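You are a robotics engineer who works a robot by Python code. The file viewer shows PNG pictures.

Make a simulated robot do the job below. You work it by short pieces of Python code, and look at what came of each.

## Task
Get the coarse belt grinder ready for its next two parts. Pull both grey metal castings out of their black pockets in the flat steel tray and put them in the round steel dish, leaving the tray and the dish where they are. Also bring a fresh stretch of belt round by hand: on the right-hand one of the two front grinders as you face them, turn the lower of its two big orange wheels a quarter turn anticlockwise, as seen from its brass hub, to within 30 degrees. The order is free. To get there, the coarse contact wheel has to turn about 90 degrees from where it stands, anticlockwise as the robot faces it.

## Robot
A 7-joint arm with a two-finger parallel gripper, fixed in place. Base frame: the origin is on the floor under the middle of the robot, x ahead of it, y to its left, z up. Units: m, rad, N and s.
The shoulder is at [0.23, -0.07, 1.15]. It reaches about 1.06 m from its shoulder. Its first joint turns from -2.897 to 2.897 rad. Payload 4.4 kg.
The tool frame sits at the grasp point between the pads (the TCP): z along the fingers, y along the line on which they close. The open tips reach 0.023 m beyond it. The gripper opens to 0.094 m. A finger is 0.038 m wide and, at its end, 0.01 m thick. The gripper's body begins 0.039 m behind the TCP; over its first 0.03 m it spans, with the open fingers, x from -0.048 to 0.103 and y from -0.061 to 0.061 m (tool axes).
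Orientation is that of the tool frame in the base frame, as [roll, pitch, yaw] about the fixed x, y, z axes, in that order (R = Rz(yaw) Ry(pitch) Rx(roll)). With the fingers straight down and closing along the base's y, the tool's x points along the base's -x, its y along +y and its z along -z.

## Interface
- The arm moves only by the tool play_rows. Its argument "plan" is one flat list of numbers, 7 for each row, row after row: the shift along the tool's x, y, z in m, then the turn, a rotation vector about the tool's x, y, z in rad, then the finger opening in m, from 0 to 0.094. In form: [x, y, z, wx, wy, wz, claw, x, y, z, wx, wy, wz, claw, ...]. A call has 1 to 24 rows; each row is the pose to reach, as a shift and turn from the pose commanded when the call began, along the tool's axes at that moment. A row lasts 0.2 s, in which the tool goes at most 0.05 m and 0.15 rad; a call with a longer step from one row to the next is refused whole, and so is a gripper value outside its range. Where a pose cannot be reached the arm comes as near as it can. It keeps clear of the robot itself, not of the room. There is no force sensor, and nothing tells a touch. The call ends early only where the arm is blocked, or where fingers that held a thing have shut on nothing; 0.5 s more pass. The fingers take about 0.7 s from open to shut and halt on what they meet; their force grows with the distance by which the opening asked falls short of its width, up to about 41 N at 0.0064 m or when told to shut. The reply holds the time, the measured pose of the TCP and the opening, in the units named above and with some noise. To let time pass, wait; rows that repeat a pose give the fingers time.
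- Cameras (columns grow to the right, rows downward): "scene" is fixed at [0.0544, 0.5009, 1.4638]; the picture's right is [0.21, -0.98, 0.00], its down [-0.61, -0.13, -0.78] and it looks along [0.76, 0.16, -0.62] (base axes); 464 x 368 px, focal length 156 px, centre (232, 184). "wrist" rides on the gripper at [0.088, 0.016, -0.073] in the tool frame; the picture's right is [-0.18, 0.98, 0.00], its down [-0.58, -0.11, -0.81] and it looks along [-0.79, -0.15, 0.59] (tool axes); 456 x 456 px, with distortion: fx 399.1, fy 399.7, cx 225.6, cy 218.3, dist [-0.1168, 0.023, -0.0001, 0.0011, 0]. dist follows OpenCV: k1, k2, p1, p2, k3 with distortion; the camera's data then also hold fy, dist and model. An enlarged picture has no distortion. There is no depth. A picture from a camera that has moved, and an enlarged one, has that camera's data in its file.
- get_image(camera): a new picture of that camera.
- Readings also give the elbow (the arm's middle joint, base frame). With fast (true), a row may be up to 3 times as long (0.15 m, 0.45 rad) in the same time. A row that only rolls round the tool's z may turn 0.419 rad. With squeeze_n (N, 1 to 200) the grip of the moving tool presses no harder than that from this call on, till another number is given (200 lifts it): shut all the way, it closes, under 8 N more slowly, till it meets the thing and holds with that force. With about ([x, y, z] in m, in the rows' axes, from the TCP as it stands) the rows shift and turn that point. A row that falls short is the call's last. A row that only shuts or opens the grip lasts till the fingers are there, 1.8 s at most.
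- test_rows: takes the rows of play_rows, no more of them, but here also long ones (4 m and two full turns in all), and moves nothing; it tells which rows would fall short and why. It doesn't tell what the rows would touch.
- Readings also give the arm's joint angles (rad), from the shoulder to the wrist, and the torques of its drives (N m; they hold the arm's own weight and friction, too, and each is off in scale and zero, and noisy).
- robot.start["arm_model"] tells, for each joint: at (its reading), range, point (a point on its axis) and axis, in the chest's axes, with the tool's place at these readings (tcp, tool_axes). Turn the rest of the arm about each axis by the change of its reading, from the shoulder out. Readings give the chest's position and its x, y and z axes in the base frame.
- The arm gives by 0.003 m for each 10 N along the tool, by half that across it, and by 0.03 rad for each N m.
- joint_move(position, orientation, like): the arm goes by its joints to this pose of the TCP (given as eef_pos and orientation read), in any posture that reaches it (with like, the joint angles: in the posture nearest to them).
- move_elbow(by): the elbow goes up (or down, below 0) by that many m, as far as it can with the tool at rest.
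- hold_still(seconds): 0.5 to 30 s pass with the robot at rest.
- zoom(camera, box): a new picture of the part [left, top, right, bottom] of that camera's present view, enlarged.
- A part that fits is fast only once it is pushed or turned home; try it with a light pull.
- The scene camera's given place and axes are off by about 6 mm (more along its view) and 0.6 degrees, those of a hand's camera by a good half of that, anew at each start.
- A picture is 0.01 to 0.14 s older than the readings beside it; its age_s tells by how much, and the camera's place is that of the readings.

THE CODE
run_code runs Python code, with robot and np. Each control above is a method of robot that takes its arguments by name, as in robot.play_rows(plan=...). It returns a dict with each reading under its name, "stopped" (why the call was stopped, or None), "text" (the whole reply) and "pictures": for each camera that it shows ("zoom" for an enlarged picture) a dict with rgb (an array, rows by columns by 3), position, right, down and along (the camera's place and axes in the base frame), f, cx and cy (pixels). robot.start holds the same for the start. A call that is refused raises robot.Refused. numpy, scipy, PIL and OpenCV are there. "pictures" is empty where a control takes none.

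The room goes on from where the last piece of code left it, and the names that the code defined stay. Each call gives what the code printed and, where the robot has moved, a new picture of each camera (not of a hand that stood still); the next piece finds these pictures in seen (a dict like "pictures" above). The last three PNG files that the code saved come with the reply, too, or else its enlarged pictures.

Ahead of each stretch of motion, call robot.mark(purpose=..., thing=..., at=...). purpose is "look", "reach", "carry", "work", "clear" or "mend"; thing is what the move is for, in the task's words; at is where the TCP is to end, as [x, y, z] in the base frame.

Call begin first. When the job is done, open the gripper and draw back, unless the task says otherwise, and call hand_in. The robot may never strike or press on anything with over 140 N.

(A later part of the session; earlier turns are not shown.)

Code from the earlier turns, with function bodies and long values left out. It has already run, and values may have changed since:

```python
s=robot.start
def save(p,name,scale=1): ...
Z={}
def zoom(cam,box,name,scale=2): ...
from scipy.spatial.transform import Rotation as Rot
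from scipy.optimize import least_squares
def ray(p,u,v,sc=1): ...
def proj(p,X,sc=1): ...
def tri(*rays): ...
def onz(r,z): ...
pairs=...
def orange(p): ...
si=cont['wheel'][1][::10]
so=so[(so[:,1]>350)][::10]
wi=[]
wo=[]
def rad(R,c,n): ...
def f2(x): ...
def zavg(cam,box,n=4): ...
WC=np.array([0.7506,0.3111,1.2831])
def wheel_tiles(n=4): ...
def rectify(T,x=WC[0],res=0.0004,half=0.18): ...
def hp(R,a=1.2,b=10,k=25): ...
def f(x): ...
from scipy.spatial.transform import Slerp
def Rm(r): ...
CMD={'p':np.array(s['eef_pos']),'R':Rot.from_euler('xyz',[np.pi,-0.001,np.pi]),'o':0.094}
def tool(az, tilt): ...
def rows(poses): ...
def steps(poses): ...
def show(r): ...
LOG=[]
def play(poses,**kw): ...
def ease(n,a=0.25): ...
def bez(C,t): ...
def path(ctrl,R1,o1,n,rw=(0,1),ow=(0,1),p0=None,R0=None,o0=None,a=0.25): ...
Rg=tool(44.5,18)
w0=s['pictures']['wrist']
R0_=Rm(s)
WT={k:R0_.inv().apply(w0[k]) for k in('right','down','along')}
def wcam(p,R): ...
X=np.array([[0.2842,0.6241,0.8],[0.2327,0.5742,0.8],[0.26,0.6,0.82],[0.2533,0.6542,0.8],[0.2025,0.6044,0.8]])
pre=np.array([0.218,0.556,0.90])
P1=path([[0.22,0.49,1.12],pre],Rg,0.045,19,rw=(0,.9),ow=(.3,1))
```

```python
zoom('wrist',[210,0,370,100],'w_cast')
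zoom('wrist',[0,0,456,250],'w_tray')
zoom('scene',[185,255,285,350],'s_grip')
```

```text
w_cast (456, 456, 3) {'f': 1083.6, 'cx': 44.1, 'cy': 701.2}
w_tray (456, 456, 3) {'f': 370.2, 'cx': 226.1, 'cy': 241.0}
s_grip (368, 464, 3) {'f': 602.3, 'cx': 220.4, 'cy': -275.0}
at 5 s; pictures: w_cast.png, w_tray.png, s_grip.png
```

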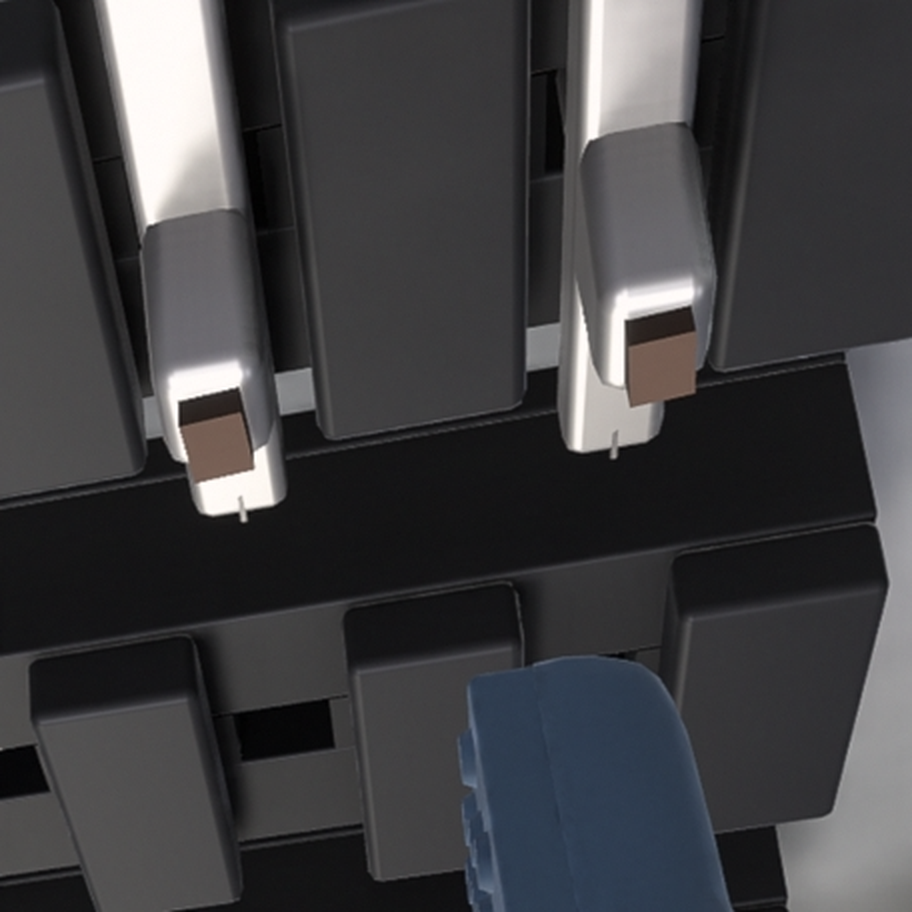

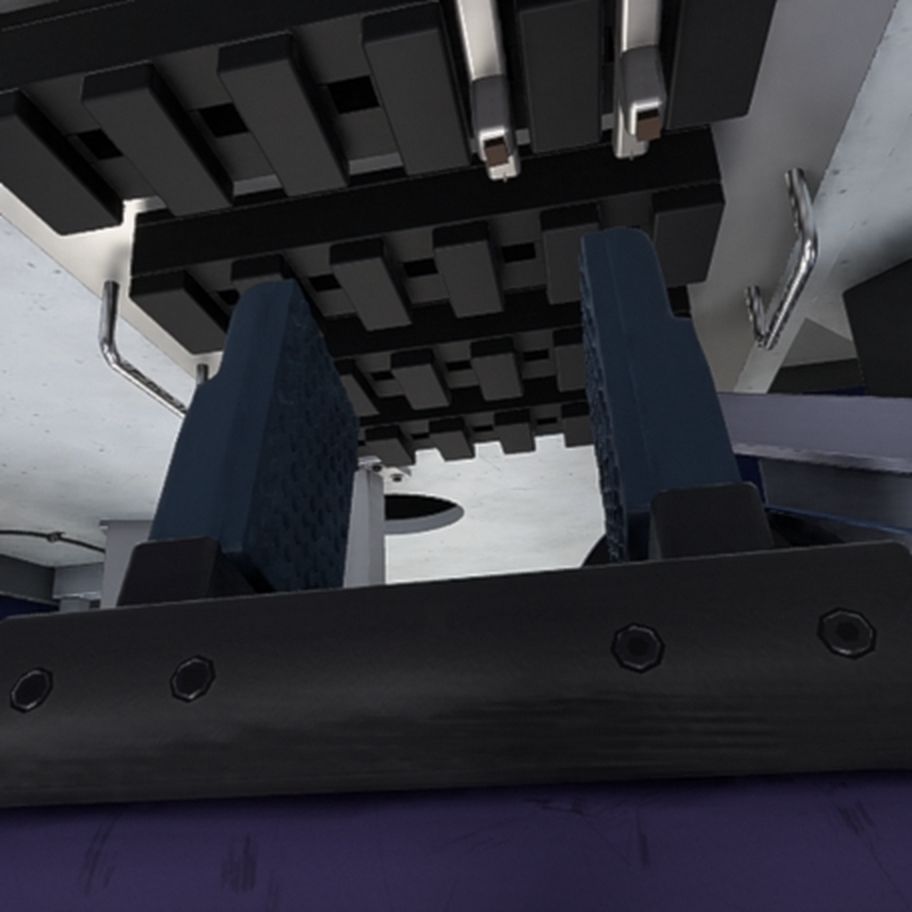

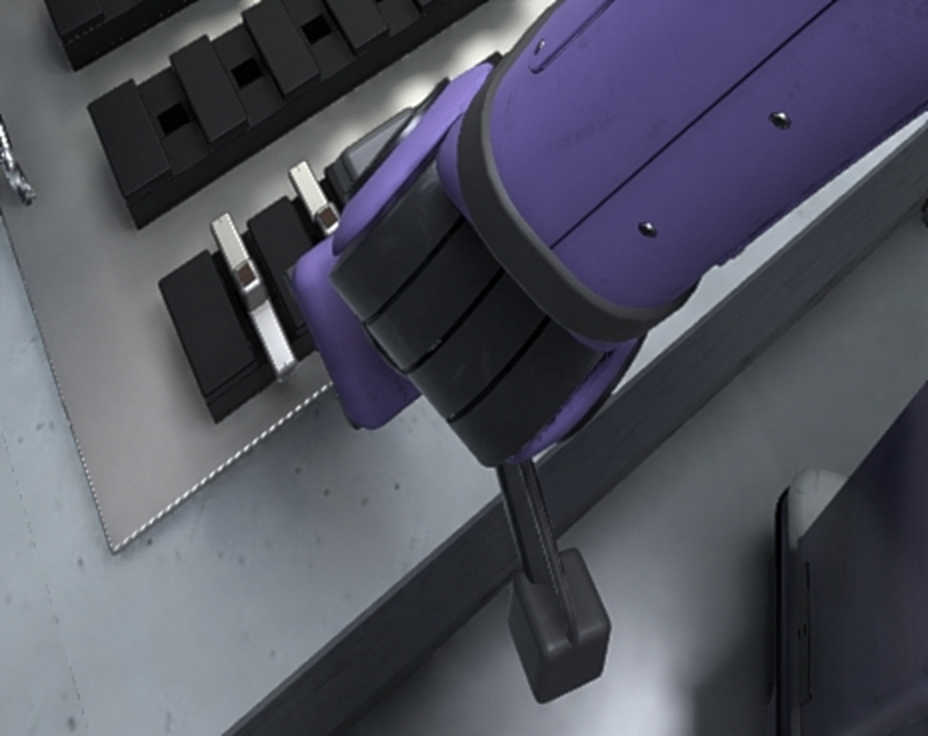

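```python
zoom('wrist',[140,80,320,260],'w_rows')
zoom('scene',[168,205,258,285],'s_rows')
zoom('wrist',[0,0,200,200],'w_left')
```

```text
w_rows (456, 456, 3) {'f': 990.8, 'cx': 216.9, 'cy': 350.8}
s_rows (368, 464, 3) {'f': 715.3, 'cx': 319.4, 'cy': -96.6}
w_left (456, 456, 3) {'f': 834.1, 'cx': 509.4, 'cy': 492.8}
at 5 s; pictures: w_rows.png, s_rows.png, w_left.png
```

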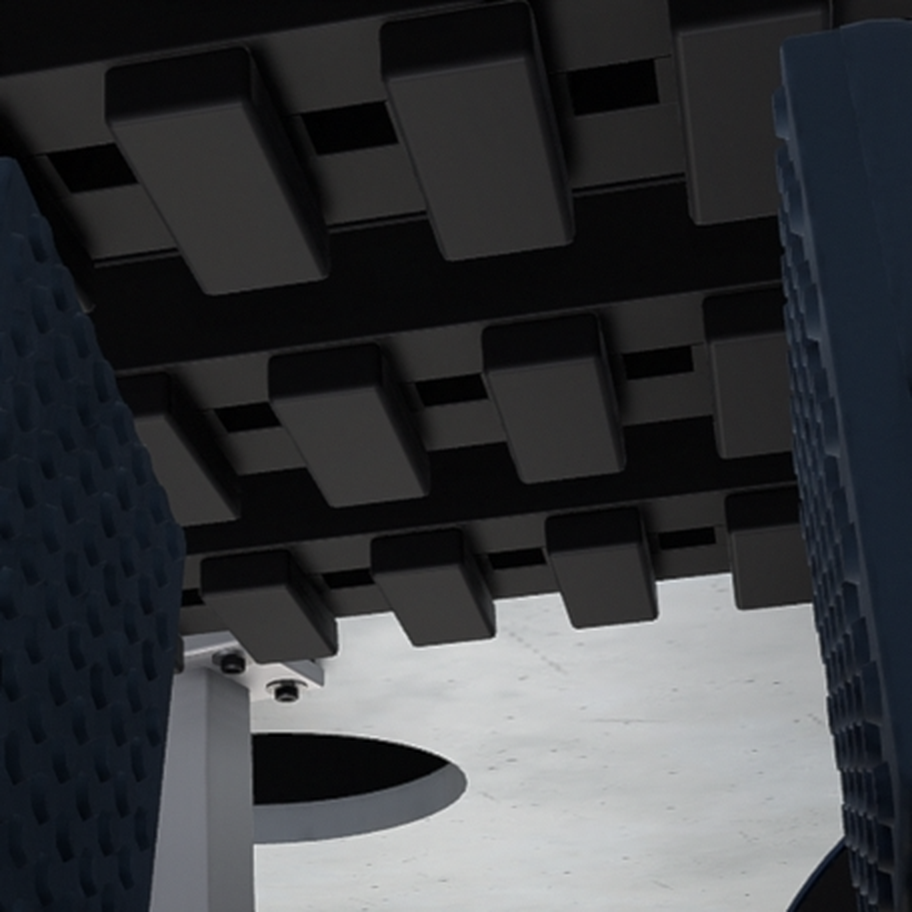

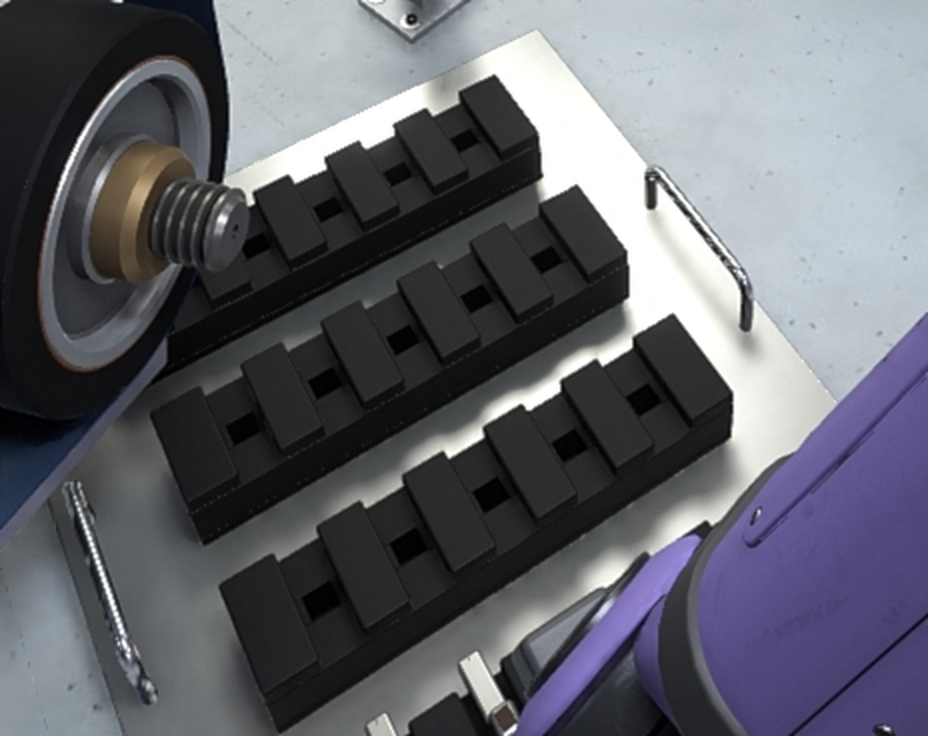

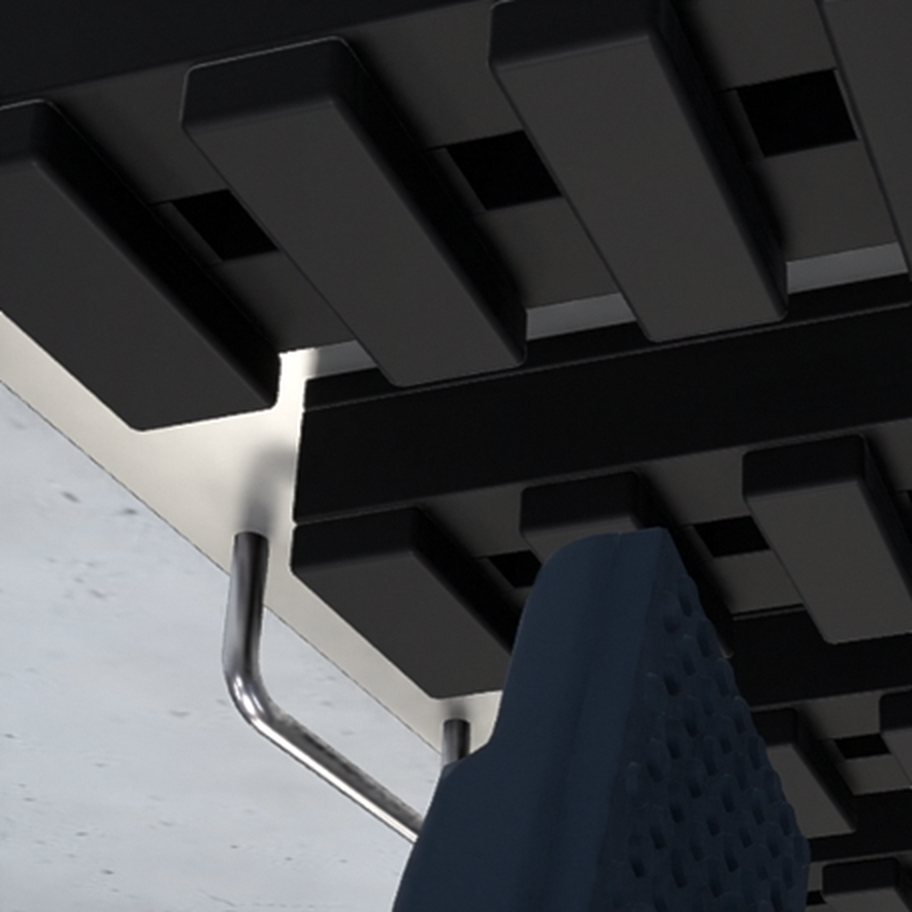

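```python
OBS={}
def add(name,*obs): OBS.setdefault(name,[]).extend(obs)
for k,(a,b) in pairs.items():
    if k not in('dishc','corner1','corner2','clip'): add(k,a,b)
blk=[(('s_row',445,235),('w_left',788,319)),(('s_row',498,201),('w_left',650,343)),(('s_row',528,370),('w_left',652,33)),(('s_row',579,335),('w_left',490,66)),
(('s_row',547,165),('w_left',526,364)),(('s_row',597,134),('w_left',395,387)),(('s_row',631,297),('w_left',332,97)),(('s_row',681,260),('w_left',182,128)),
(('s_row',642,101),('w_left',277,406)),(('s_row',696,65),('w_left',135,432)),(('s_row',733,224),('w_left',35,160)),
(('s_row',223,383),('w_cast',523,406)),(('s_row',284,348),('w_cast',325,441)),(('s_row',339,308),('w_cast',145,472)),(('s_row',164,429),('w_cast',715,373)),
(('s_rows',403,474),('w_rows',574,242)),(('s_rows',444,451),('w_rows',446,261)),(('s_rows',453,569),('w_rows',527,54)),(('s_rows',496,543),('w_rows',382,76)),
(('s_rows',484,427),('w_rows',329,277)),(('s_rows',523,404),('w_rows',207,295)),(('s_rows',538,516),('w_rows',245,100)),(('s_rows',577,491),('w_rows',106,123)),(('s_rows',361,501),('w_rows',694,225)),
(('s_rows',282,341),('w_rows',720,459)),(('s_rows',321,321),('w_rows',626,471)),(('s_rows',360,301),('w_rows',523,483)),(('s_rows',398,278),('w_rows',429,495)),(('s_rows',435,260),('w_rows',331,507)),(('s_rows',470,240),('w_rows',240,518)),
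(('s_rows',254,191),('w_rows',658,619)),(('s_rows',290,175),('w_rows',573,629)),(('s_rows',326,157),('w_rows',496,637)),(('s_rows',359,141),('w_rows',413,646)),(('s_rows',395,124),('w_rows',338,655)),(('s_rows',427,109),('w_rows',258,664)),
(('s_rows',675,313),('w_left',433,700)),(('s_rows',733,394),('w_left',291,571))]
for i,(a,b) in enumerate(blk): add('blk%d'%i,a,b)
add('Btop',('cast',472,273),('w_cast',217,446));add('Atop',('cast',278,408),('w_cast',662,368))
add('Bfar',('cast',402,163),('w_cast',241,497));add('Afar',('cast',218,289),('w_cast',616,431))
add('Bbase',('cast',500,349),('w_cast',196,212));add('Abase',('cast',309,487),('w_cast',640,127))
add('foot1',('s_rows',746,326),('w_left',251,540));add('foot2',('s_rows',651,206),('w_left',456,723))
screws=[(35,641),(195,630),(637,599),(845,584)]
def corr(p,e):
    if isinstance(p,str): p=Z[p]
    sc=np.allclose(p['position'],s['pictures']['scene']['position'],atol=1e-3)
    e=e[:6] if sc else e[6:12]
    A=np.c_[p['right'],p['down'],p['along']];A2=A@Rot.from_rotvec(e[3:]).as_matrix()
    q=dict(p);q['position']=np.array(p['position'])+A@e[:3];q['right'],q['down'],q['along']=A2.T;return q
sig=np.r_[.004,.004,.007,[.007]*3,.0022,.0022,.004,[.004]*3]
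EXTRA=[]
def bundle():
    names=list(OBS);X0=np.array([tri(*[ray(*o,2) for o in OBS[n]])[0] for n in names])
    used=set(o[0] for n in names for o in OBS[n])|{'w0','wheel','w_wheel'}|set(e[0] for e in EXTRA)
    def f(x):
        e=x[:12];C={n:corr(n,e) for n in used};X=x[24:].reshape(-1,3);res=[e/sig]
        for n,P in zip(names,X):
            for o in OBS[n]:
                res.append((proj(C[o[0]],P,2)[0]-o[1:])/np.hypot(1.5,2*C[o[0]]['f']*0.0012))
            if n.startswith('blk'): res.append([(P[2]-x[12])/0.0003])
        S=np.array([[x[13],y,x[14]] for y in(-x[16],-x[15],x[15],x[16])])
        res.append(((proj(C['w0'],np.array(s['eef_pos'])+R0_.apply(S),2)-screws)/2).ravel());res.append([(x[14]+0.045)/0.002])
        n=np.array([1,x[20],x[21]]);n/=np.linalg.norm(n);res.append([x[20]/0.02,x[21]/0.002])
        for nm,pts,k in[('wheel',si[::8],22),('wheel',so[::8],23),('w_wheel',wi[::8],22),('w_wheel',wo[::8],23)]+EXTRA:
            res.append((rad([ray(C[nm],*q,2) for q in pts],x[17:20],n)-x[k])/0.0007)
        if 'bighub' in names:
            res.append(np.cross(X[names.index('bighub')]-x[17:20],n)/0.0003)
        return np.concatenate(res)
    r=least_squares(f,np.r_[np.zeros(12),0.79,0.025,-0.045,0.02,0.04,WC,0,0,.1525,.171,X0.ravel()],x_scale=0.01)
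    cov=np.linalg.inv(r.jac.T@r.jac);sd=np.sqrt(np.diag(cov))
    print('rms',np.std(r.fun),'cam',r.x[:12],'\nblock z',r.x[12],sd[12],'screws',r.x[13:17],'\nwheel',r.x[17:24],sd[17:24])
    P=dict(zip(names,r.x[24:].reshape(-1,3)))
    for n,d in zip(names,sd[24:].reshape(-1,3)):
        if not n.startswith('blk'): print(n,P[n],d)
    return r.x[:24],P
E,PT=bundle()
```

```text
rms 0.5084026755172376 cam [-0.003   0.0019  0.0037 -0.0035 -0.0075  0.0098  0.001  -0.0009 -0.003  -0.0044 -0.001  -0.0022] 
block z 0.7518187339151013 0.002228334126786706 screws [ 0.0213 -0.046   0.0226  0.0412] 
wheel [ 0.7827  0.3068  1.2648  0.0289 -0.0001  0.1601  0.1796] [0.0066 0.0021 0.0036 0.0043 0.0018 0.0012 0.0013]
bighub [0.7137 0.3047 1.2648] [0.0067 0.0019 0.0036]
smallhub [0.7289 0.3429 0.9252] [0.0065 0.0023 0.0059]
bolt1 [0.857  0.4033 0.7018] [0.0084 0.003  0.0085]
bolt2 [0.8633 0.2569 0.7005] [0.0089 0.0032 0.0091]
gauge [0.7168 0.126  0.805 ] [0.0069 0.0034 0.0076]
screw [0.8781 0.1133 0.9267] [0.0093 0.004  0.0074]
Btop [0.2689 0.6164 0.7763] [0.0022 0.0021 0.0024]
Atop [0.2366 0.649  0.7761] [0.0022 0.0022 0.0024]
Bfar [0.2945 0.6422 0.7521] [0.0023 0.0022 0.0026]
Afar [0.2619 0.6745 0.7521] [0.0022 0.0023 0.0026]
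Bbase [0.2627 0.6107 0.7533] [0.0022 0.0021 0.0026]
Abase [0.2301 0.6427 0.7539] [0.0022 0.0022 0.0026]
foot1 [0.5134 0.5476 0.7054] [0.0033 0.0024 0.003 ]
foot2 [0.5834 0.6179 0.7051] [0.0038 0.0026 0.0031]
at 5 s; pictures: none, as the robot has not moved
```

```python
Rg=tool(44.7,18)
mid=np.array([0.2615,0.609,0.822])
robot.mark(purpose='reach',thing='first grey metal casting',at=[0.2675,0.615,0.782])
r=play(path([[0.25,0.595,0.86],mid],Rg,0.036,6,a=0.4))
zoom('wrist',[130,0,430,300],'w_c2')
```

```text
{'stopped': None, 'time_s': 7.2, 'eef_pos': [0.2621, 0.6072, 0.8224], 'orientation': [3.137, 0.313, -2.365], 'opening': 0.035, 'joint angles': [-1.457, 1.054, 0.173, 1.656, -1.096, 0.408, 1.766], 'joint torques': [-0.61, -45.27, 0.71, -5.41, -0.19, 0.06, 0.06], 'elbow': [0.2702, 0.3532, 1.3459]}
err [ 0.0006 -0.0018  0.0004] [ 0.0023  0.0039 -0.0022]
w_c2 (456, 456, 3) {'f': 572.1, 'cx': 143.3, 'cy': 334.2}
at 7 s; pictures: scene, wrist, w_c2.png
```

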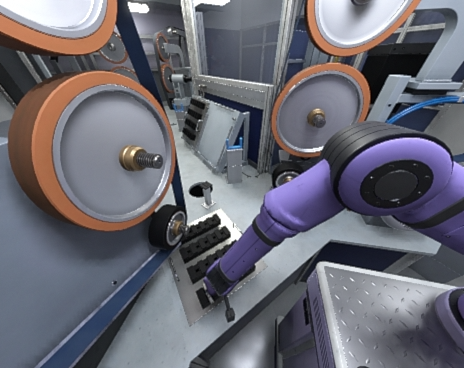

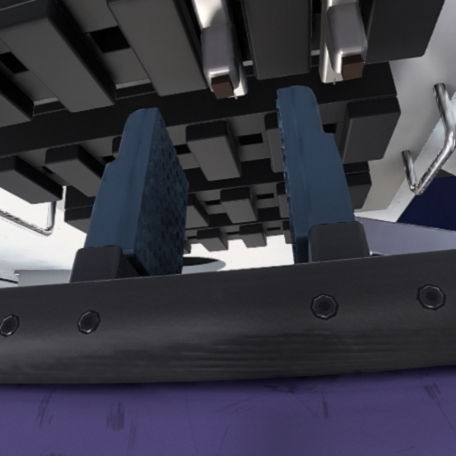

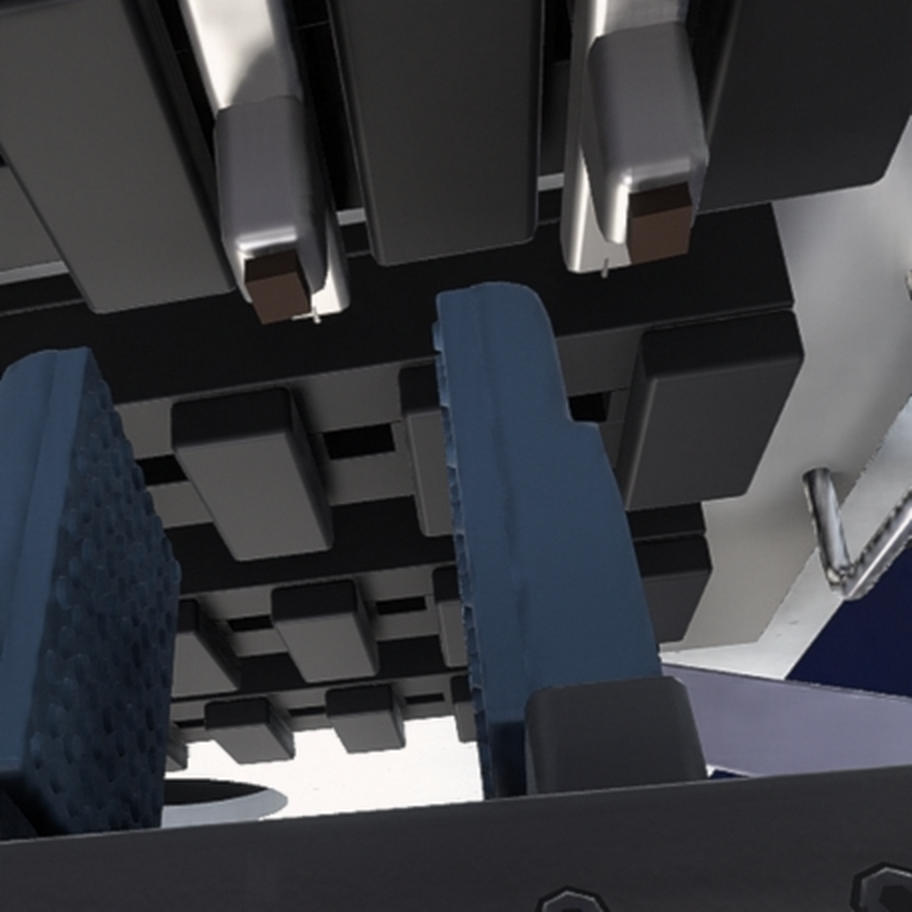

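```python
print(proj(corr('w_c2',E),[PT[k] for k in('Btop','Atop','Bbase','Abase','Afar','blk11','blk12','blk13','blk15','blk16','blk25','blk26','blk30','blk31')],2))
add('Btop',('w_c2',279,298));add('Atop',('w_c2',660,235));add('Bbase',('w_c2',261,98));add('Abase',('w_c2',640,27));add('Afar',('w_c2',606,258))
for k,q in {'blk11':(536,240),'blk12':(378,266),'blk13':(236,291),'blk15':(333,548),'blk16':(236,561),'blk17':(291,428),'blk18':(173,448),'blk25':(379,674),'blk26':(307,683),'blk27':(241,689),'blk30':(405,747),'blk31':(348,753),'blk32':(295,758),'blk33':(238,764)}.items(): add(k,('w_c2',*q))
E,PT=bundle()
rr=LOG[-1]
print('tips',proj(corr('w_c2',E),np.array(rr['eef_pos'])+Rm(rr).apply([[.019,.0175,.023],[.019,-.0175,.023],[-.019,-.0175,.023]]),2))
```

```text
[[283.9852 286.2457]
 [669.3965 222.1707]
 [263.505   85.9083]
 [649.6404  11.4363]
 [614.4796 248.6019]
 [539.9611 232.0088]
 [382.4291 256.9532]
 [240.3661 281.3461]
 [335.8084 544.1264]
 [239.5538 556.3583]
 [382.385  670.9814]
 [309.6214 678.5945]
 [408.0176 745.38  ]
 [350.6008 750.8866]]
rms 0.616211637203066 cam [-0.0046  0.0023  0.0064 -0.0004 -0.0016  0.013   0.0004 -0.0014  0.0006 -0.0109 -0.0081 -0.0019] 
block z 0.7535326347773585 0.0018682487324040357 screws [ 0.0252 -0.0466  0.0205  0.0373] 
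wheel [0.7915 0.3017 1.2632 0.0224 0.0007 0.1618 0.1815] [0.0051 0.0017 0.003  0.0038 0.0018 0.0009 0.001 ]
bighub [0.7203 0.3    1.2632] [0.0054 0.0016 0.0031]
smallhub [0.7412 0.3371 0.9169] [0.0055 0.0017 0.0051]
bolt1 [0.8749 0.397  0.6879] [0.0074 0.0021 0.0079]
bolt2 [0.8811 0.2478 0.6863] [0.0079 0.0022 0.0085]
gauge [0.7299 0.1159 0.7931] [0.0059 0.0026 0.0069]
screw [0.8929 0.1026 0.9183] [0.0082 0.0033 0.0068]
Btop [0.2723 0.6159 0.7778] [0.002  0.0019 0.002 ]
Atop [0.241  0.6484 0.7773] [0.002 0.002 0.002]
Bfar [0.2985 0.6417 0.7532] [0.0022 0.002  0.0023]
Afar [0.2665 0.6735 0.7535] [0.0021 0.0021 0.0021]
Bbase [0.2663 0.6106 0.755 ] [0.0021 0.0019 0.0022]
Abase [0.2346 0.6422 0.7555] [0.002  0.0021 0.0022]
foot1 [0.5158 0.5463 0.7078] [0.0031 0.0019 0.0027]
foot2 [0.5857 0.6157 0.7081] [0.0035 0.0021 0.0027]
tips [[432.2872 263.1323]
 [ 78.3948 319.8575]
 [179.9491 566.5962]]
at 7 s; pictures: none, as the robot has not moved
```

```python
for e in(np.zeros(12),E):
    c=corr('w_c2',e);p=np.array(rr['eef_pos']);R=Rm(rr)
    B=onz(ray(c,279,298,2),0.777);A=onz(ray(c,660,235,2),0.777)
    print(B,A,R.inv().apply(B-p),CMD['R'].inv().apply(B-CMD['p']))
    for q in[(90,347),(438,293)]:
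        o,d=ray(c,*q,2);o=R.inv().apply(o-p);d=R.inv().apply(d);print('  ',o+d*(0.023-o[2])/d[2])
for i in range(5):
    g=robot.get_image(camera='wrist');print(g.get('eef_pos'),g.get('orientation'),g['pictures']['wrist']['position'],g['pictures']['wrist']['along'])
print(Z['w_c2']['position'],Z['w_c2']['along'])
```

```text
[0.2723 0.617  0.777 ] [0.2403 0.6492 0.777 ] [ 0.0006 -0.0004  0.0475] [ 0.0013 -0.0019  0.0469]
   [ 0.0157 -0.0169  0.023 ]
   [0.0157 0.0185 0.023 ]
[0.2734 0.6167 0.777 ] [0.2415 0.6488 0.777 ] [-0.     -0.0013  0.0477] [ 0.0007 -0.0029  0.0471]
   [ 0.0156 -0.0175  0.023 ]
   [0.0156 0.0178 0.023 ]
None None [0.1766 0.5463 0.865 ] [ 0.7712  0.5513 -0.3181]
None None [0.1766 0.5463 0.865 ] [ 0.7712  0.5513 -0.3181]
None None [0.1766 0.5463 0.865 ] [ 0.7712  0.5513 -0.3181]
None None [0.1766 0.5463 0.865 ] [ 0.7712  0.5513 -0.3181]
None None [0.1766 0.5463 0.865 ] [ 0.7712  0.5513 -0.3181]
[0.1766 0.5463 0.865 ] [ 0.7712  0.5513 -0.3181]
at 7 s; pictures: none, as the robot has not moved
```

```python
gB=np.array([0.2712,0.6158,0.7822])
P=path([[0.270,0.615,0.803],gB],Rg,0.03,4,a=0.4)+[(gB,Rg,0.0)]
r=play(P)
zoom('wrist',[130,40,370,280],'w_g1')
```

```text
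{'stopped': None, 'time_s': 8.8, 'eef_pos': [0.2698, 0.6142, 0.7837], 'orientation': [-3.136, 0.316, -2.363], 'opening': 0.0118, 'joint angles': [-1.473, 1.133, 0.138, 1.595, -1.11, 0.38, 1.778], 'joint torques': [0.6, -46.0, 0.6, -5.45, -0.1, 0.14, -0.02], 'elbow': [0.2674, 0.3687, 1.3091]}
err [-0.0014 -0.0016  0.0015] [-0.0025 -0.005  -0.0033]
w_g1 (456, 456, 3) {'f': 731.8, 'cx': 181.0, 'cy': 340.1}
at 9 s; pictures: scene, wrist, w_g1.png
```

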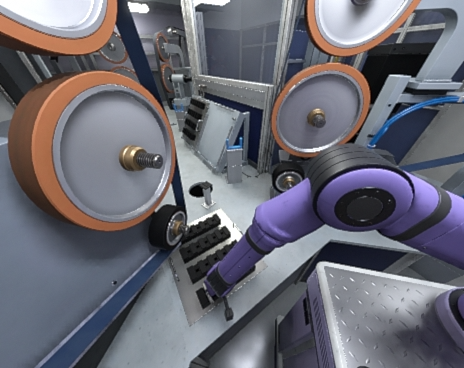

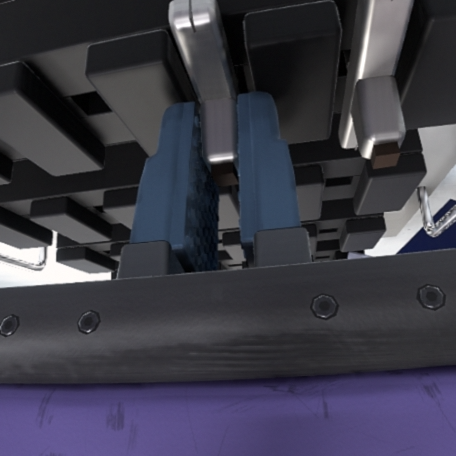

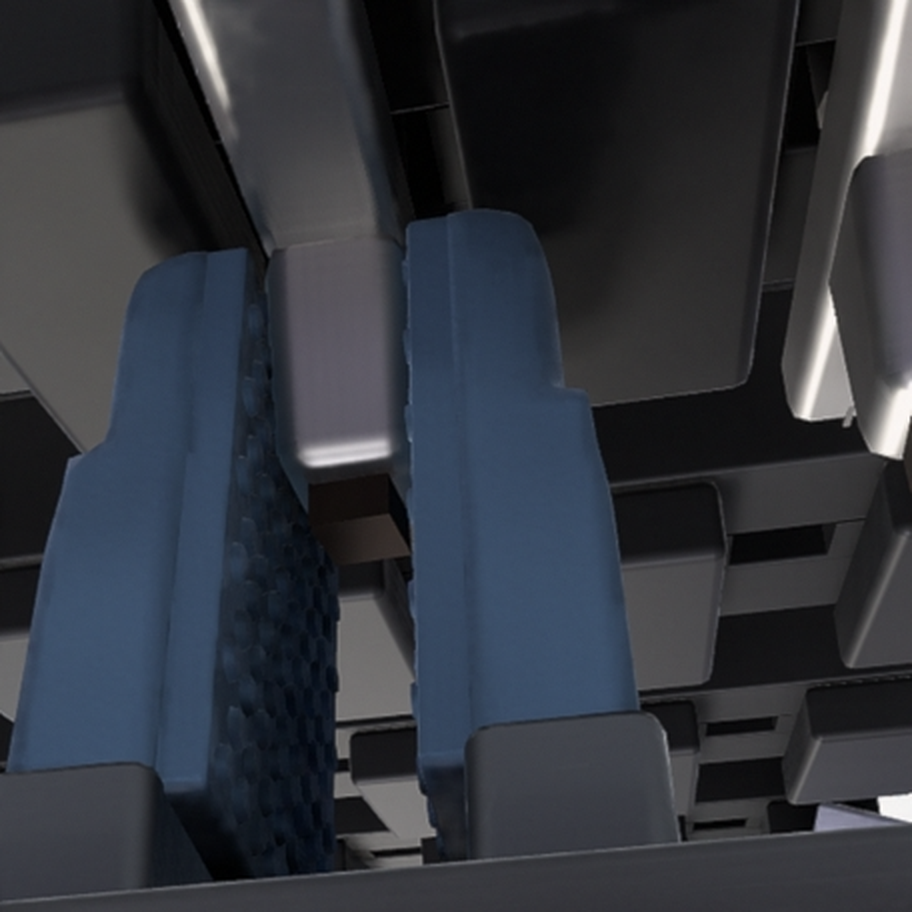

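```python
up=gB+[-0.0005,-0.0005,0.06]
robot.mark(purpose='work',thing='first grey metal casting',at=up.tolist())
P=[(gB+(up-gB)*u,Rg,0.0) for u in(0.06,0.18,0.36,0.6,0.84,1)]
r=play(P)
zoom('wrist',[80,0,380,300],'w_l1')
zoom('scene',[155,195,285,325],'tray1')
```

```text
{'stopped': None, 'time_s': 10.6, 'eef_pos': [0.2693, 0.6149, 0.8423], 'orientation': [-3.136, 0.316, -2.363], 'opening': 0.0117, 'joint angles': [-1.422, 1.028, 0.213, 1.649, -1.073, 0.452, 1.712], 'joint torques': [0.0, -45.15, 1.82, -6.09, -0.16, 0.13, -0.06], 'elbow': [0.2866, 0.3463, 1.3534]}
err [-0.0014 -0.0004  0.0001] [-0.0025 -0.005  -0.0033]
w_l1 (456, 456, 3) {'f': 575.4, 'cx': 221.6, 'cy': 333.5}
tray1 (368, 464, 3) {'f': 440.2, 'cx': 266.0, 'cy': -31.1}
at 11 s; pictures: scene, wrist, w_l1.png, tray1.png
```

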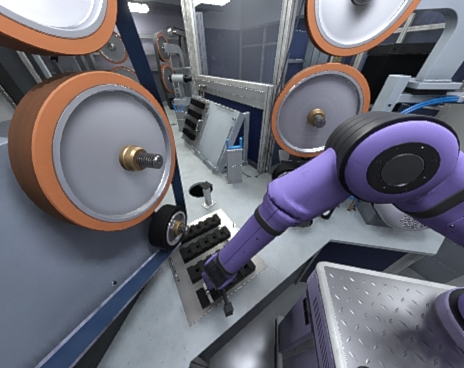

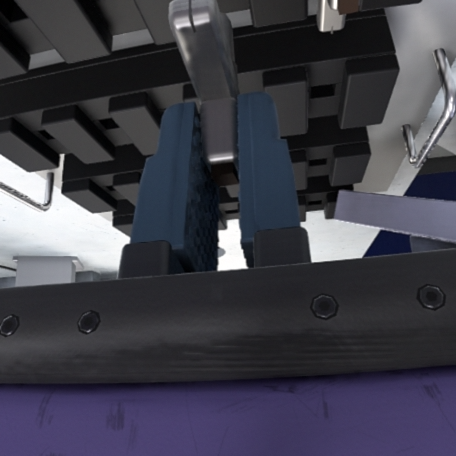

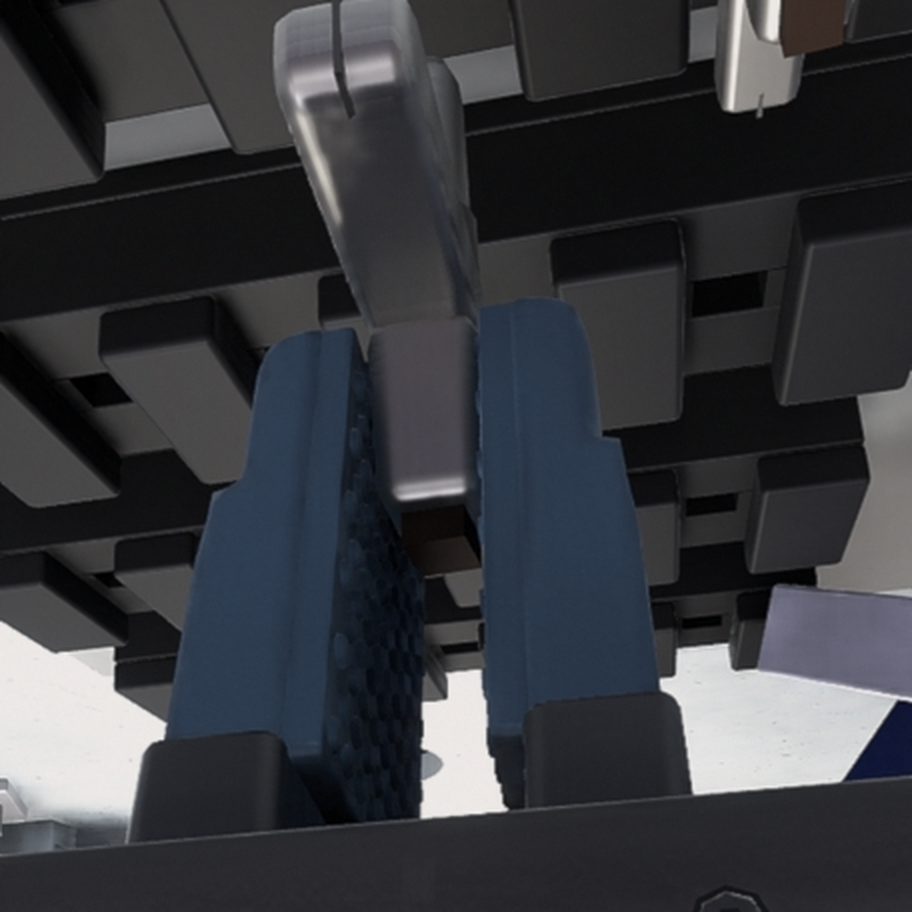

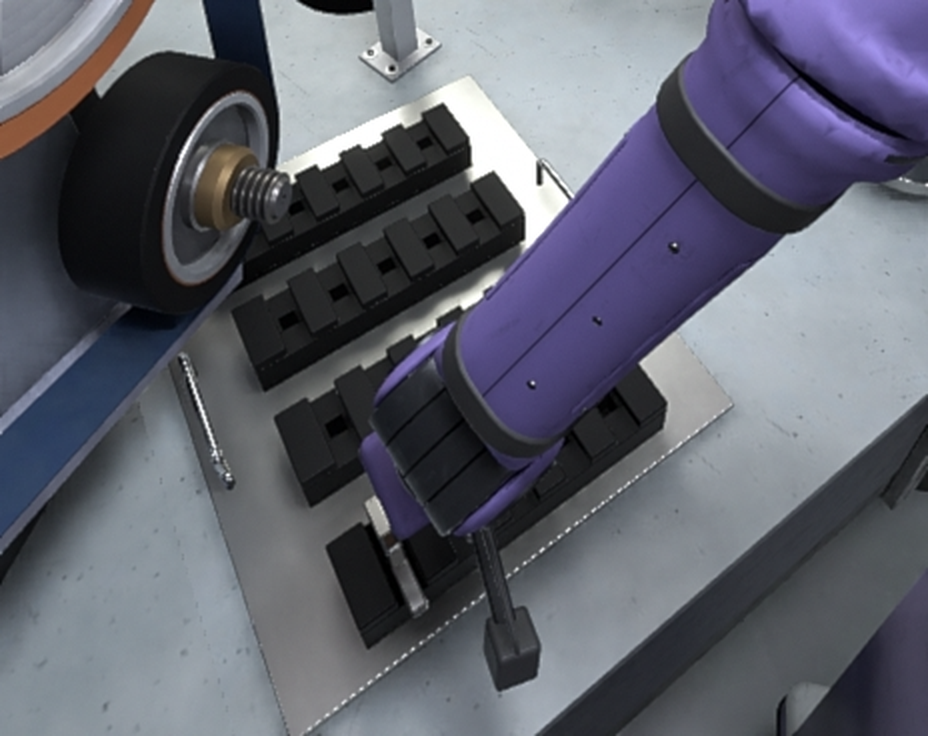

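```python
rr=LOG[-1];p=np.array(rr['eef_pos']);az=np.array([np.cos(np.radians(44.7)),np.sin(np.radians(44.7)),0])
for q,off in[((440,58),-0.004),((440,58),-0.008),((425,320),-0.005),((445,555),0.003),((345,80),-0.037),((340,0),-0.037)]:
    o,d=ray('w_l1',*q,2);t=(off-(o-p)@az)/(d@az);print(q,o+d*t-p)
add('Afar',('w_l1',761,94))
for k,q in {'blk11':(687,71),'blk12':(530,101),'blk0':(104,178),'blk15':(682,418),'blk17':(683,258),'blk18':(552,277),'blk21':(212,338),'blk22':(99,357),'blk20':(204,485),'blk23':(783,406),'blk24':(752,574),'blk25':(679,581)}.items(): add(k,('w_l1',*q))
def posekey(n): return tuple(np.round(Z[n]['position'],4))
DISH=[('s_dish',[(316,548),(340,502),(400,484),(470,495),(530,533),(567,600),(545,650),(480,671),(400,653),(340,604)]),('w_dish',[(165,250),(212,132),(330,82),(445,128),(495,240),(447,360),(325,411),(210,364)])]
add('dishc',('s_dish',431,600),('w_dish',327,227))
def bundle():
    names=list(OBS);X0=np.array([tri(*[ray(*o,2) for o in OBS[n]])[0] for n in names])
    used=set(o[0] for n in names for o in OBS[n])|{'w0','wheel','w_wheel'}|set(e[0] for e in EXTRA+DISH)
    keys=sorted(set(posekey(n) for n in used)-{posekey('wheel')});NP=28+6*len(keys)
    def cams(x):
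        C={}
        for n in used:
            e=x[:12].copy()
            if posekey(n) in keys: i=28+6*keys.index(posekey(n));e[6:]+=x[i:i+6]
            C[n]=corr(n,e)
        return C
    def f(x):
        e=x[:12];C=cams(x);X=x[NP:].reshape(-1,3);res=[e/sig,(x[28:NP].reshape(-1,6)/([.0005]*3+[.002]*3)).ravel()]
        D=dict(zip(names,X))
        for n,P in zip(names,X):
            for o in OBS[n]:
                res.append((proj(C[o[0]],P,2)[0]-o[1:])/np.hypot(1.5,2*C[o[0]]['f']*0.0008)/(3 if n=='dishc' else 1))
            if n.startswith('blk'): res.append([(P[2]-x[12])/0.0003])
        S=np.array([[x[13],y,x[14]] for y in(-x[16],-x[15],x[15],x[16])])
        res.append(((proj(corr('w0',e),np.array(s['eef_pos'])+R0_.apply(S),2)-screws)/2).ravel());res.append([(x[14]+0.045)/0.005])
        n=np.array([1,x[20],x[21]]);n/=np.linalg.norm(n);res.append([x[20]/0.02,x[21]/0.002])
        for nm,pts,k in[('wheel',si[::8],22),('wheel',so[::8],23),('w_wheel',wi[::8],22),('w_wheel',wo[::8],23)]+EXTRA:
            res.append((rad([ray(C[nm],*q,2) for q in pts],x[17:20],n)-x[k])/0.0007)
        res.append(np.cross(D['bighub']-x[17:20],n)/0.0003)
        for nm,pts in DISH: res.append((rad([ray(C[nm],*q,2) for q in pts],x[24:27],np.array([0,0,1.]))-x[27])/0.0012)
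        res.append((D['dishc'][:2]-x[24:26])/0.0005)
        res.append([(D['bolt1'][2]-D['bolt2'][2])/.0005,(D['bolt1'][2]-D['foot1'][2]-0.008)/0.005,(D['dishc'][2]-D['foot1'][2])/0.003])
        return np.concatenate(res)
    r=least_squares(f,np.r_[np.zeros(12),0.753,0.025,-0.045,0.02,0.04,WC,0,0,.1525,.171,.71,.245,.74,.075,np.zeros(NP-28),X0.ravel()],x_scale=0.01,max_nfev=12)
    cov=np.linalg.inv(r.jac.T@r.jac);sd=np.sqrt(np.diag(cov))
    print('rms',np.std(r.fun),'cam',r.x[:12],'\nblock z',r.x[12],sd[12],'screws',r.x[13:17],'\nwheel',r.x[17:24],sd[17:24],'\ndish',r.x[24:28],sd[24:28]);print(r.x[28:NP].reshape(-1,6))
    P=dict(zip(names,r.x[NP:].reshape(-1,3)))
    for n,d in zip(names,sd[NP:].reshape(-1,3)):
        if not n.startswith('blk'): print(n,P[n],d)
    return r.x[:28],P,cams(r.x)
E,PT,CC=bundle()
```

```text
(440, 58) [-0.0055 -0.0001 -0.0633]
(440, 58) [-0.0087 -0.0026 -0.0591]
(425, 320) [-0.0039 -0.0032 -0.0282]
(445, 555) [ 0.0022  0.002  -0.0051]
(345, 80) [-0.0266 -0.0257 -0.0281]
(340, 0) [-0.0265 -0.0259 -0.0362]
rms 7.960230554813053 cam [ 0.0028  0.0107 -0.0041 -0.0026 -0.0144 -0.0015  0.002  -0.001  -0.0146 -0.0136 -0.0195  0.003 ] 
block z 0.7655780934189392 0.002174484785475475 screws [ 0.0269 -0.0519  0.0239  0.0435] 
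wheel [0.7837 0.3052 1.2628 0.031  0.0002 0.1616 0.1814] [0.004  0.0024 0.0028 0.0042 0.0018 0.0008 0.0009] 
dish [0.7038 0.248  0.7357 0.0756] [0.0041 0.0028 0.0039 0.0005]
[[-0.0043  0.0033 -0.0031  0.0074  0.0333 -0.0047]
 [-0.001  -0.0006  0.0015 -0.0043  0.0333 -0.0082]
 [ 0.0047 -0.0021  0.0013 -0.0162 -0.0832  0.0173]
 [ 0.0006 -0.0006  0.0001  0.0096  0.011  -0.0033]]
bighub [0.7163 0.3032 1.2629] [0.004  0.0023 0.0028]
smallhub [0.7234 0.3416 0.9248] [0.0044 0.0026 0.0041]
bolt1 [0.8477 0.4012 0.7062] [0.005  0.0031 0.0044]
bolt2 [0.8532 0.2554 0.7061] [0.005  0.0033 0.0044]
gauge [0.7073 0.125  0.8098] [0.0048 0.0032 0.0051]
screw [0.8778 0.1093 0.9235] [0.0063 0.0037 0.0052]
Btop [0.2544 0.6064 0.7886] [0.0021 0.002  0.0022]
Atop [0.2236 0.6366 0.7885] [0.0021 0.0021 0.0022]
Bfar [0.2789 0.6308 0.7659] [0.0022 0.0022 0.0024]
Afar [0.2505 0.6582 0.7675] [0.0022 0.0022 0.0023]
Bbase [0.2477 0.6004 0.7683] [0.0021 0.002  0.0023]
Abase [0.217  0.6296 0.769 ] [0.0021 0.0021 0.0023]
foot1 [0.4979 0.5428 0.7162] [0.0032 0.0024 0.0027]
foot2 [0.5624 0.6119 0.7186] [0.0035 0.0026 0.0027]
dishc [0.7036 0.248  0.713 ] [0.0041 0.0028 0.0036]
at 11 s; pictures: none, as the robot has not moved
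```

```python
for k,v in OBS.items():
    for o in list(v):
        if o[0]=='w_l1':
            X=tri(*[ray(*q,2) for q in v if q[0]!='w_l1'])[0];d=proj('w_l1',X,2)[0]-o[1:];print(k,d)
            if np.abs(d).max()>40: v.remove(o)
E,PT,CC=bundle()
```

```text
blk0 [-48.2377   0.7405]
blk11 [-22.8281  -0.5423]
blk12 [-30.2391  -3.0903]
blk15 [-215.7409   29.3562]
blk17 [-266.8939   44.8414]
blk18 [-254.7209   44.6602]
blk20 [-25.715    0.5622]
blk21 [-36.9883   2.7942]
blk22 [-32.3534   0.0113]
blk23 [-225.9989   31.0253]
blk24 [-165.6415   19.801 ]
blk25 [-158.6907   19.5775]
Afar [-17.6952  -2.6454]
rms 0.5622262578601794 cam [-0.001   0.0009  0.0024 -0.0027 -0.0078  0.0117 -0.0001 -0.001  -0.0038 -0.004  -0.0011 -0.0022] 
block z 0.7514653875893175 0.0022126389019503953 screws [ 0.0256 -0.0478  0.0214  0.039 ] 
wheel [ 0.7765  0.306   1.2679  0.029  -0.0002  0.1587  0.1781] [0.004  0.0024 0.0028 0.0042 0.0018 0.0008 0.0009] 
dish [0.71   0.2492 0.7358 0.0753] [0.0042 0.0028 0.0039 0.0005]
[[-0.0001  0.0002  0.0005 -0.001  -0.0006  0.0011]
 [ 0.0004 -0.0004 -0.0007  0.0002  0.0006 -0.0001]
 [-0.0004  0.0002  0.0002 -0.0004 -0.0003 -0.0005]
 [ 0.      0.     -0.0001  0.0003  0.0002 -0.0003]]
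bighub [0.7079 0.3039 1.2679] [0.004  0.0022 0.0028]
smallhub [0.7244 0.3419 0.9299] [0.0044 0.0025 0.0041]
bolt1 [0.8508 0.402  0.709 ] [0.005  0.0031 0.0044]
bolt2 [0.856 0.257 0.709] [0.005  0.0033 0.0044]
gauge [0.7129 0.1263 0.8095] [0.0048 0.0032 0.0052]
screw [0.8723 0.114  0.9314] [0.0061 0.0036 0.0051]
Btop [0.2697 0.6155 0.7764] [0.0021 0.002  0.0022]
Atop [0.2375 0.6484 0.776 ] [0.0021 0.0021 0.0022]
Bfar [0.2957 0.6417 0.7517] [0.0023 0.0022 0.0024]
Afar [0.2631 0.674  0.7518] [0.0022 0.0022 0.0023]
Bbase [0.2637 0.6101 0.7529] [0.0022 0.0021 0.0024]
Abase [0.2311 0.6422 0.7536] [0.0021 0.0022 0.0024]
foot1 [0.5153 0.5466 0.7047] [0.0032 0.0024 0.0027]
foot2 [0.5855 0.6171 0.7046] [0.0036 0.0026 0.0028]
dishc [0.71   0.2492 0.7057] [0.0042 0.0028 0.0037]
at 11 s; pictures: none, as the robot has not moved
```

```python
pegT=Rg.inv().apply([0.001,0.001,-0.063])
def lean(az,ang):
    a=np.array([np.cos(np.radians(az)),np.sin(np.radians(az)),0]);return Rot.from_rotvec(-a*np.radians(ang))*tool(az,18),a,np.cross([0,0,1],a)
DC=np.array([0.71,0.2492,0.705])
Rd1,a1,l1=lean(38,24)
d1=DC+[0,0,0.004]-0.004*l1-Rd1.apply(pegT);print(d1)
h1=d1+[-0.012,0.004,0.055]
P=path([[0.33,0.57,0.90],[0.62,0.30,0.92],h1],Rd1,0.0,16,rw=(.1,.95))
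print(steps(P));print(robot.test_rows(plan=rows(P+[(d1,Rd1,0)]))['text'])
robot.mark(purpose='carry',thing='first grey metal casting',at=d1.tolist())
r=play(P)
zoom('wrist',[0,0,456,300],'w_d1')
zoom('scene',[262,155,342,235],'s_d1')
```

```text
[0.6956 0.2654 0.7666]
(np.float64(0.04296139770937304), 0.03905689645618223)
every row is in reach
{'stopped': None, 'time_s': 14.3, 'eef_pos': [0.6838, 0.2694, 0.8232], 'orientation': [-2.708, 0.288, -2.344], 'opening': 0.0117, 'joint angles': [-0.967, 0.986, -0.232, 2.018, -1.937, 0.278, 2.046], 'joint torques': [1.16, -38.5, -5.69, -3.16, 0.0, 0.68, 0.04], 'elbow': [0.47, 0.2619, 1.3742]}
err [0.0002 0.     0.0016] [0.0041 0.0016 0.0042]
w_d1 (456, 456, 3) {'f': 370.2, 'cx': 226.1, 'cy': 241.0}
s_d1 (368, 464, 3) {'f': 715.3, 'cx': -90.0, 'cy': 133.4}
at 14 s; pictures: scene, wrist, w_d1.png, s_d1.png
```

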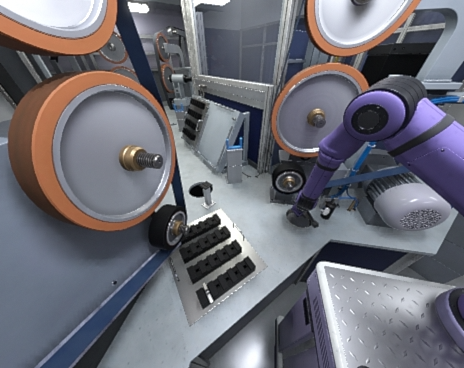

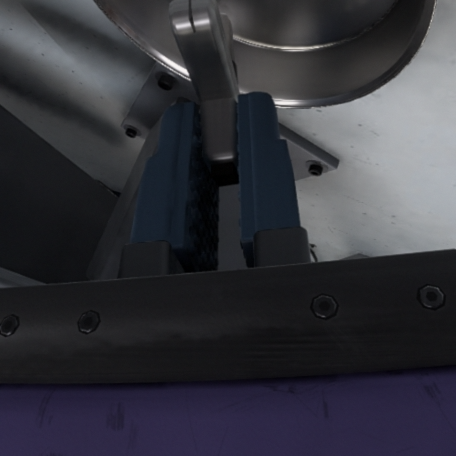

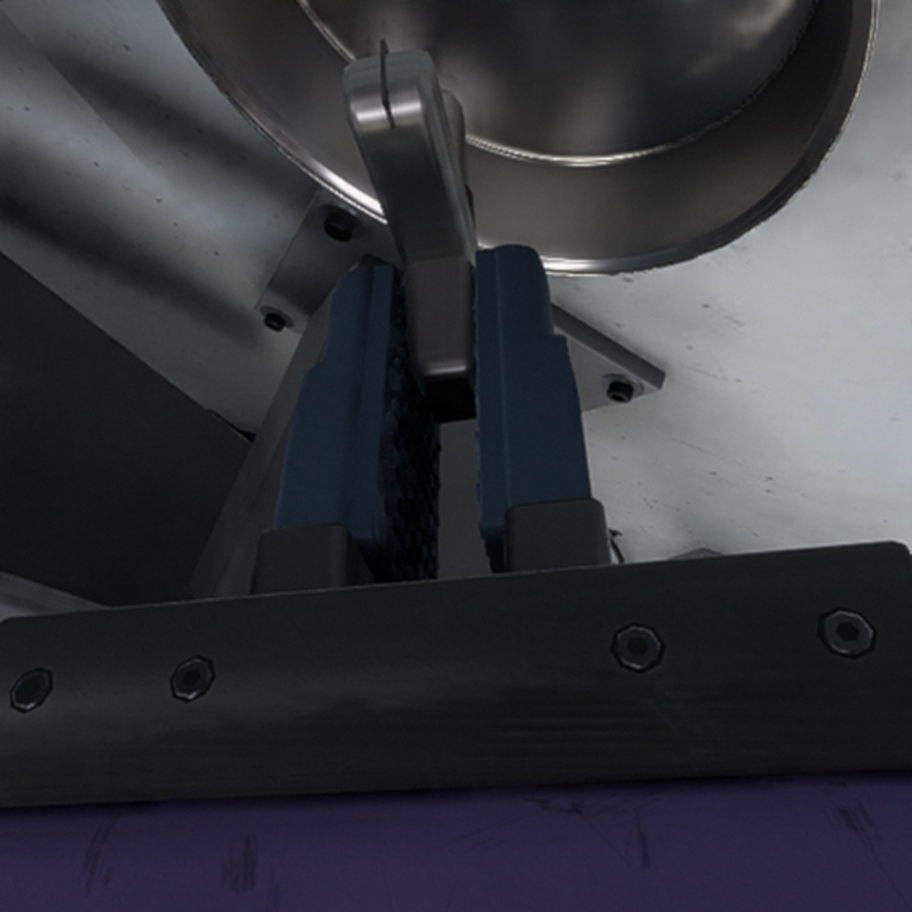

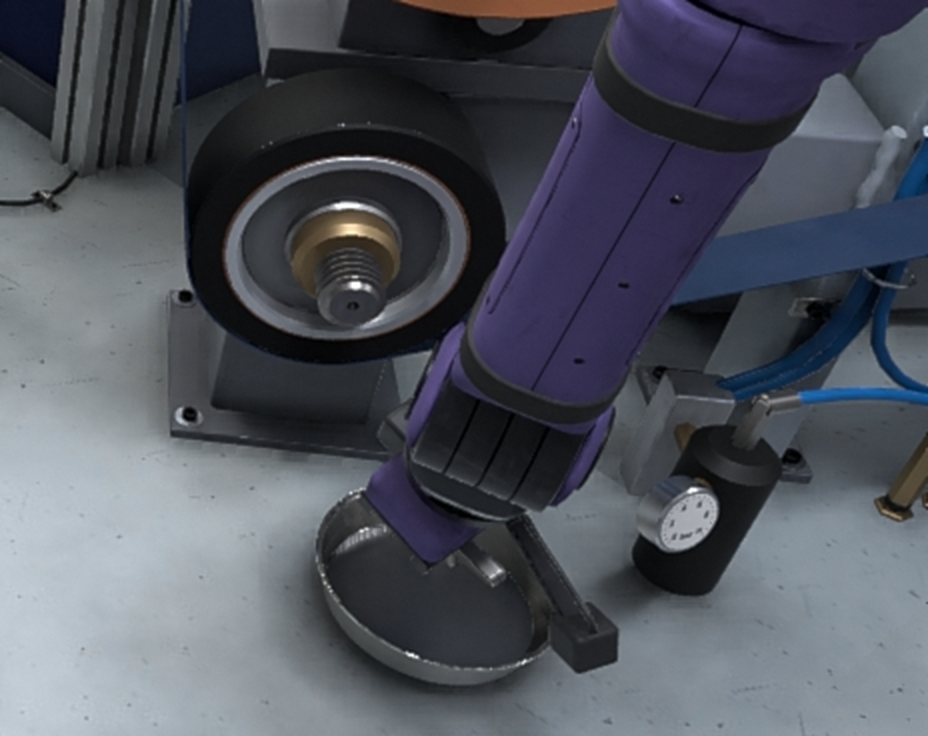

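```python
print(proj(corr('w_d1',E),[PT['bolt1'],PT['bolt2']],2))
add('bolt1',('w_d1',620,396));add('bolt2',('w_d1',337,231))
DISH.append(('w_d1',[(158,0),(205,72),(262,135),(330,192),(560,273),(640,270),(720,245),(800,186),(850,105),(876,10)]))
E,PT,CC=bundle()
Rb=[ray(CC['w_d1'],*q,2) for q in[(303,3),(340,50),(480,144),(540,159),(600,161),(680,144),(750,100),(800,35)]]+[ray(CC['w_dish'],*q,2) for q in[(190,225),(215,300),(270,345),(325,356),(390,338),(440,295),(464,220)]]
r=least_squares(lambda x:rad(Rb,x[:3],np.array([0,0,1.]))-x[3],[.71,.25,.705,.06]);print(r.x,np.std(r.fun))
```

```text
[[621.1293 387.6052]
 [339.9531 222.2149]]
rms 0.5589542520267862 cam [-0.0013  0.001   0.0001 -0.0019 -0.0079  0.0104  0.0003 -0.0004 -0.0053 -0.0039 -0.0005 -0.0027] 
block z 0.7523957301239137 0.0020670827660161416 screws [ 0.0241 -0.0482  0.0222  0.0405] 
wheel [ 0.774   0.3067  1.2705  0.0295 -0.0001  0.1585  0.1778] [0.003  0.0018 0.0019 0.0036 0.0018 0.0007 0.0007] 
dish [0.7083 0.2495 0.7391 0.0752] [0.0023 0.002  0.0021 0.0004]
[[-0.0001  0.0003  0.0004 -0.0012 -0.0007  0.0008]
 [ 0.0003 -0.0004 -0.0007  0.      0.0006 -0.0002]
 [-0.0004  0.0002  0.0003 -0.0006 -0.0004 -0.0006]
 [ 0.      0.0001 -0.0001  0.0001 -0.0003 -0.0006]
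 [ 0.0002 -0.0001 -0.      0.0008  0.0006  0.0005]]
bighub [0.7051 0.3045 1.2705] [0.0032 0.0017 0.0019]
smallhub [0.7225 0.3422 0.9327] [0.0033 0.0019 0.0034]
bolt1 [0.8476 0.4022 0.7137] [0.0028 0.0024 0.0024]
bolt2 [0.853  0.2575 0.7137] [0.0029 0.0021 0.0024]
gauge [0.7109 0.1271 0.8132] [0.0037 0.0024 0.0043]
screw [0.8691 0.1153 0.9354] [0.0049 0.0028 0.0042]
Btop [0.2686 0.6151 0.7774] [0.0019 0.0019 0.0021]
Atop [0.2364 0.6481 0.777 ] [0.0019 0.002  0.0021]
Bfar [0.2946 0.6414 0.7526] [0.002  0.002  0.0023]
Afar [0.2619 0.6737 0.7527] [0.0019 0.0021 0.0022]
Bbase [0.2627 0.6098 0.7538] [0.002  0.0019 0.0023]
Abase [0.2299 0.6418 0.7546] [0.0019 0.002  0.0023]
foot1 [0.5142 0.5463 0.7061] [0.0029 0.0021 0.0025]
foot2 [0.585  0.617  0.7055] [0.0035 0.0023 0.0027]
dishc [0.7083 0.2494 0.7078] [0.0024 0.0021 0.0033]
[0.7089 0.2499 0.7082 0.0642] 0.0003757328775101276
at 14 s; pictures: none, as the robot has not moved
```

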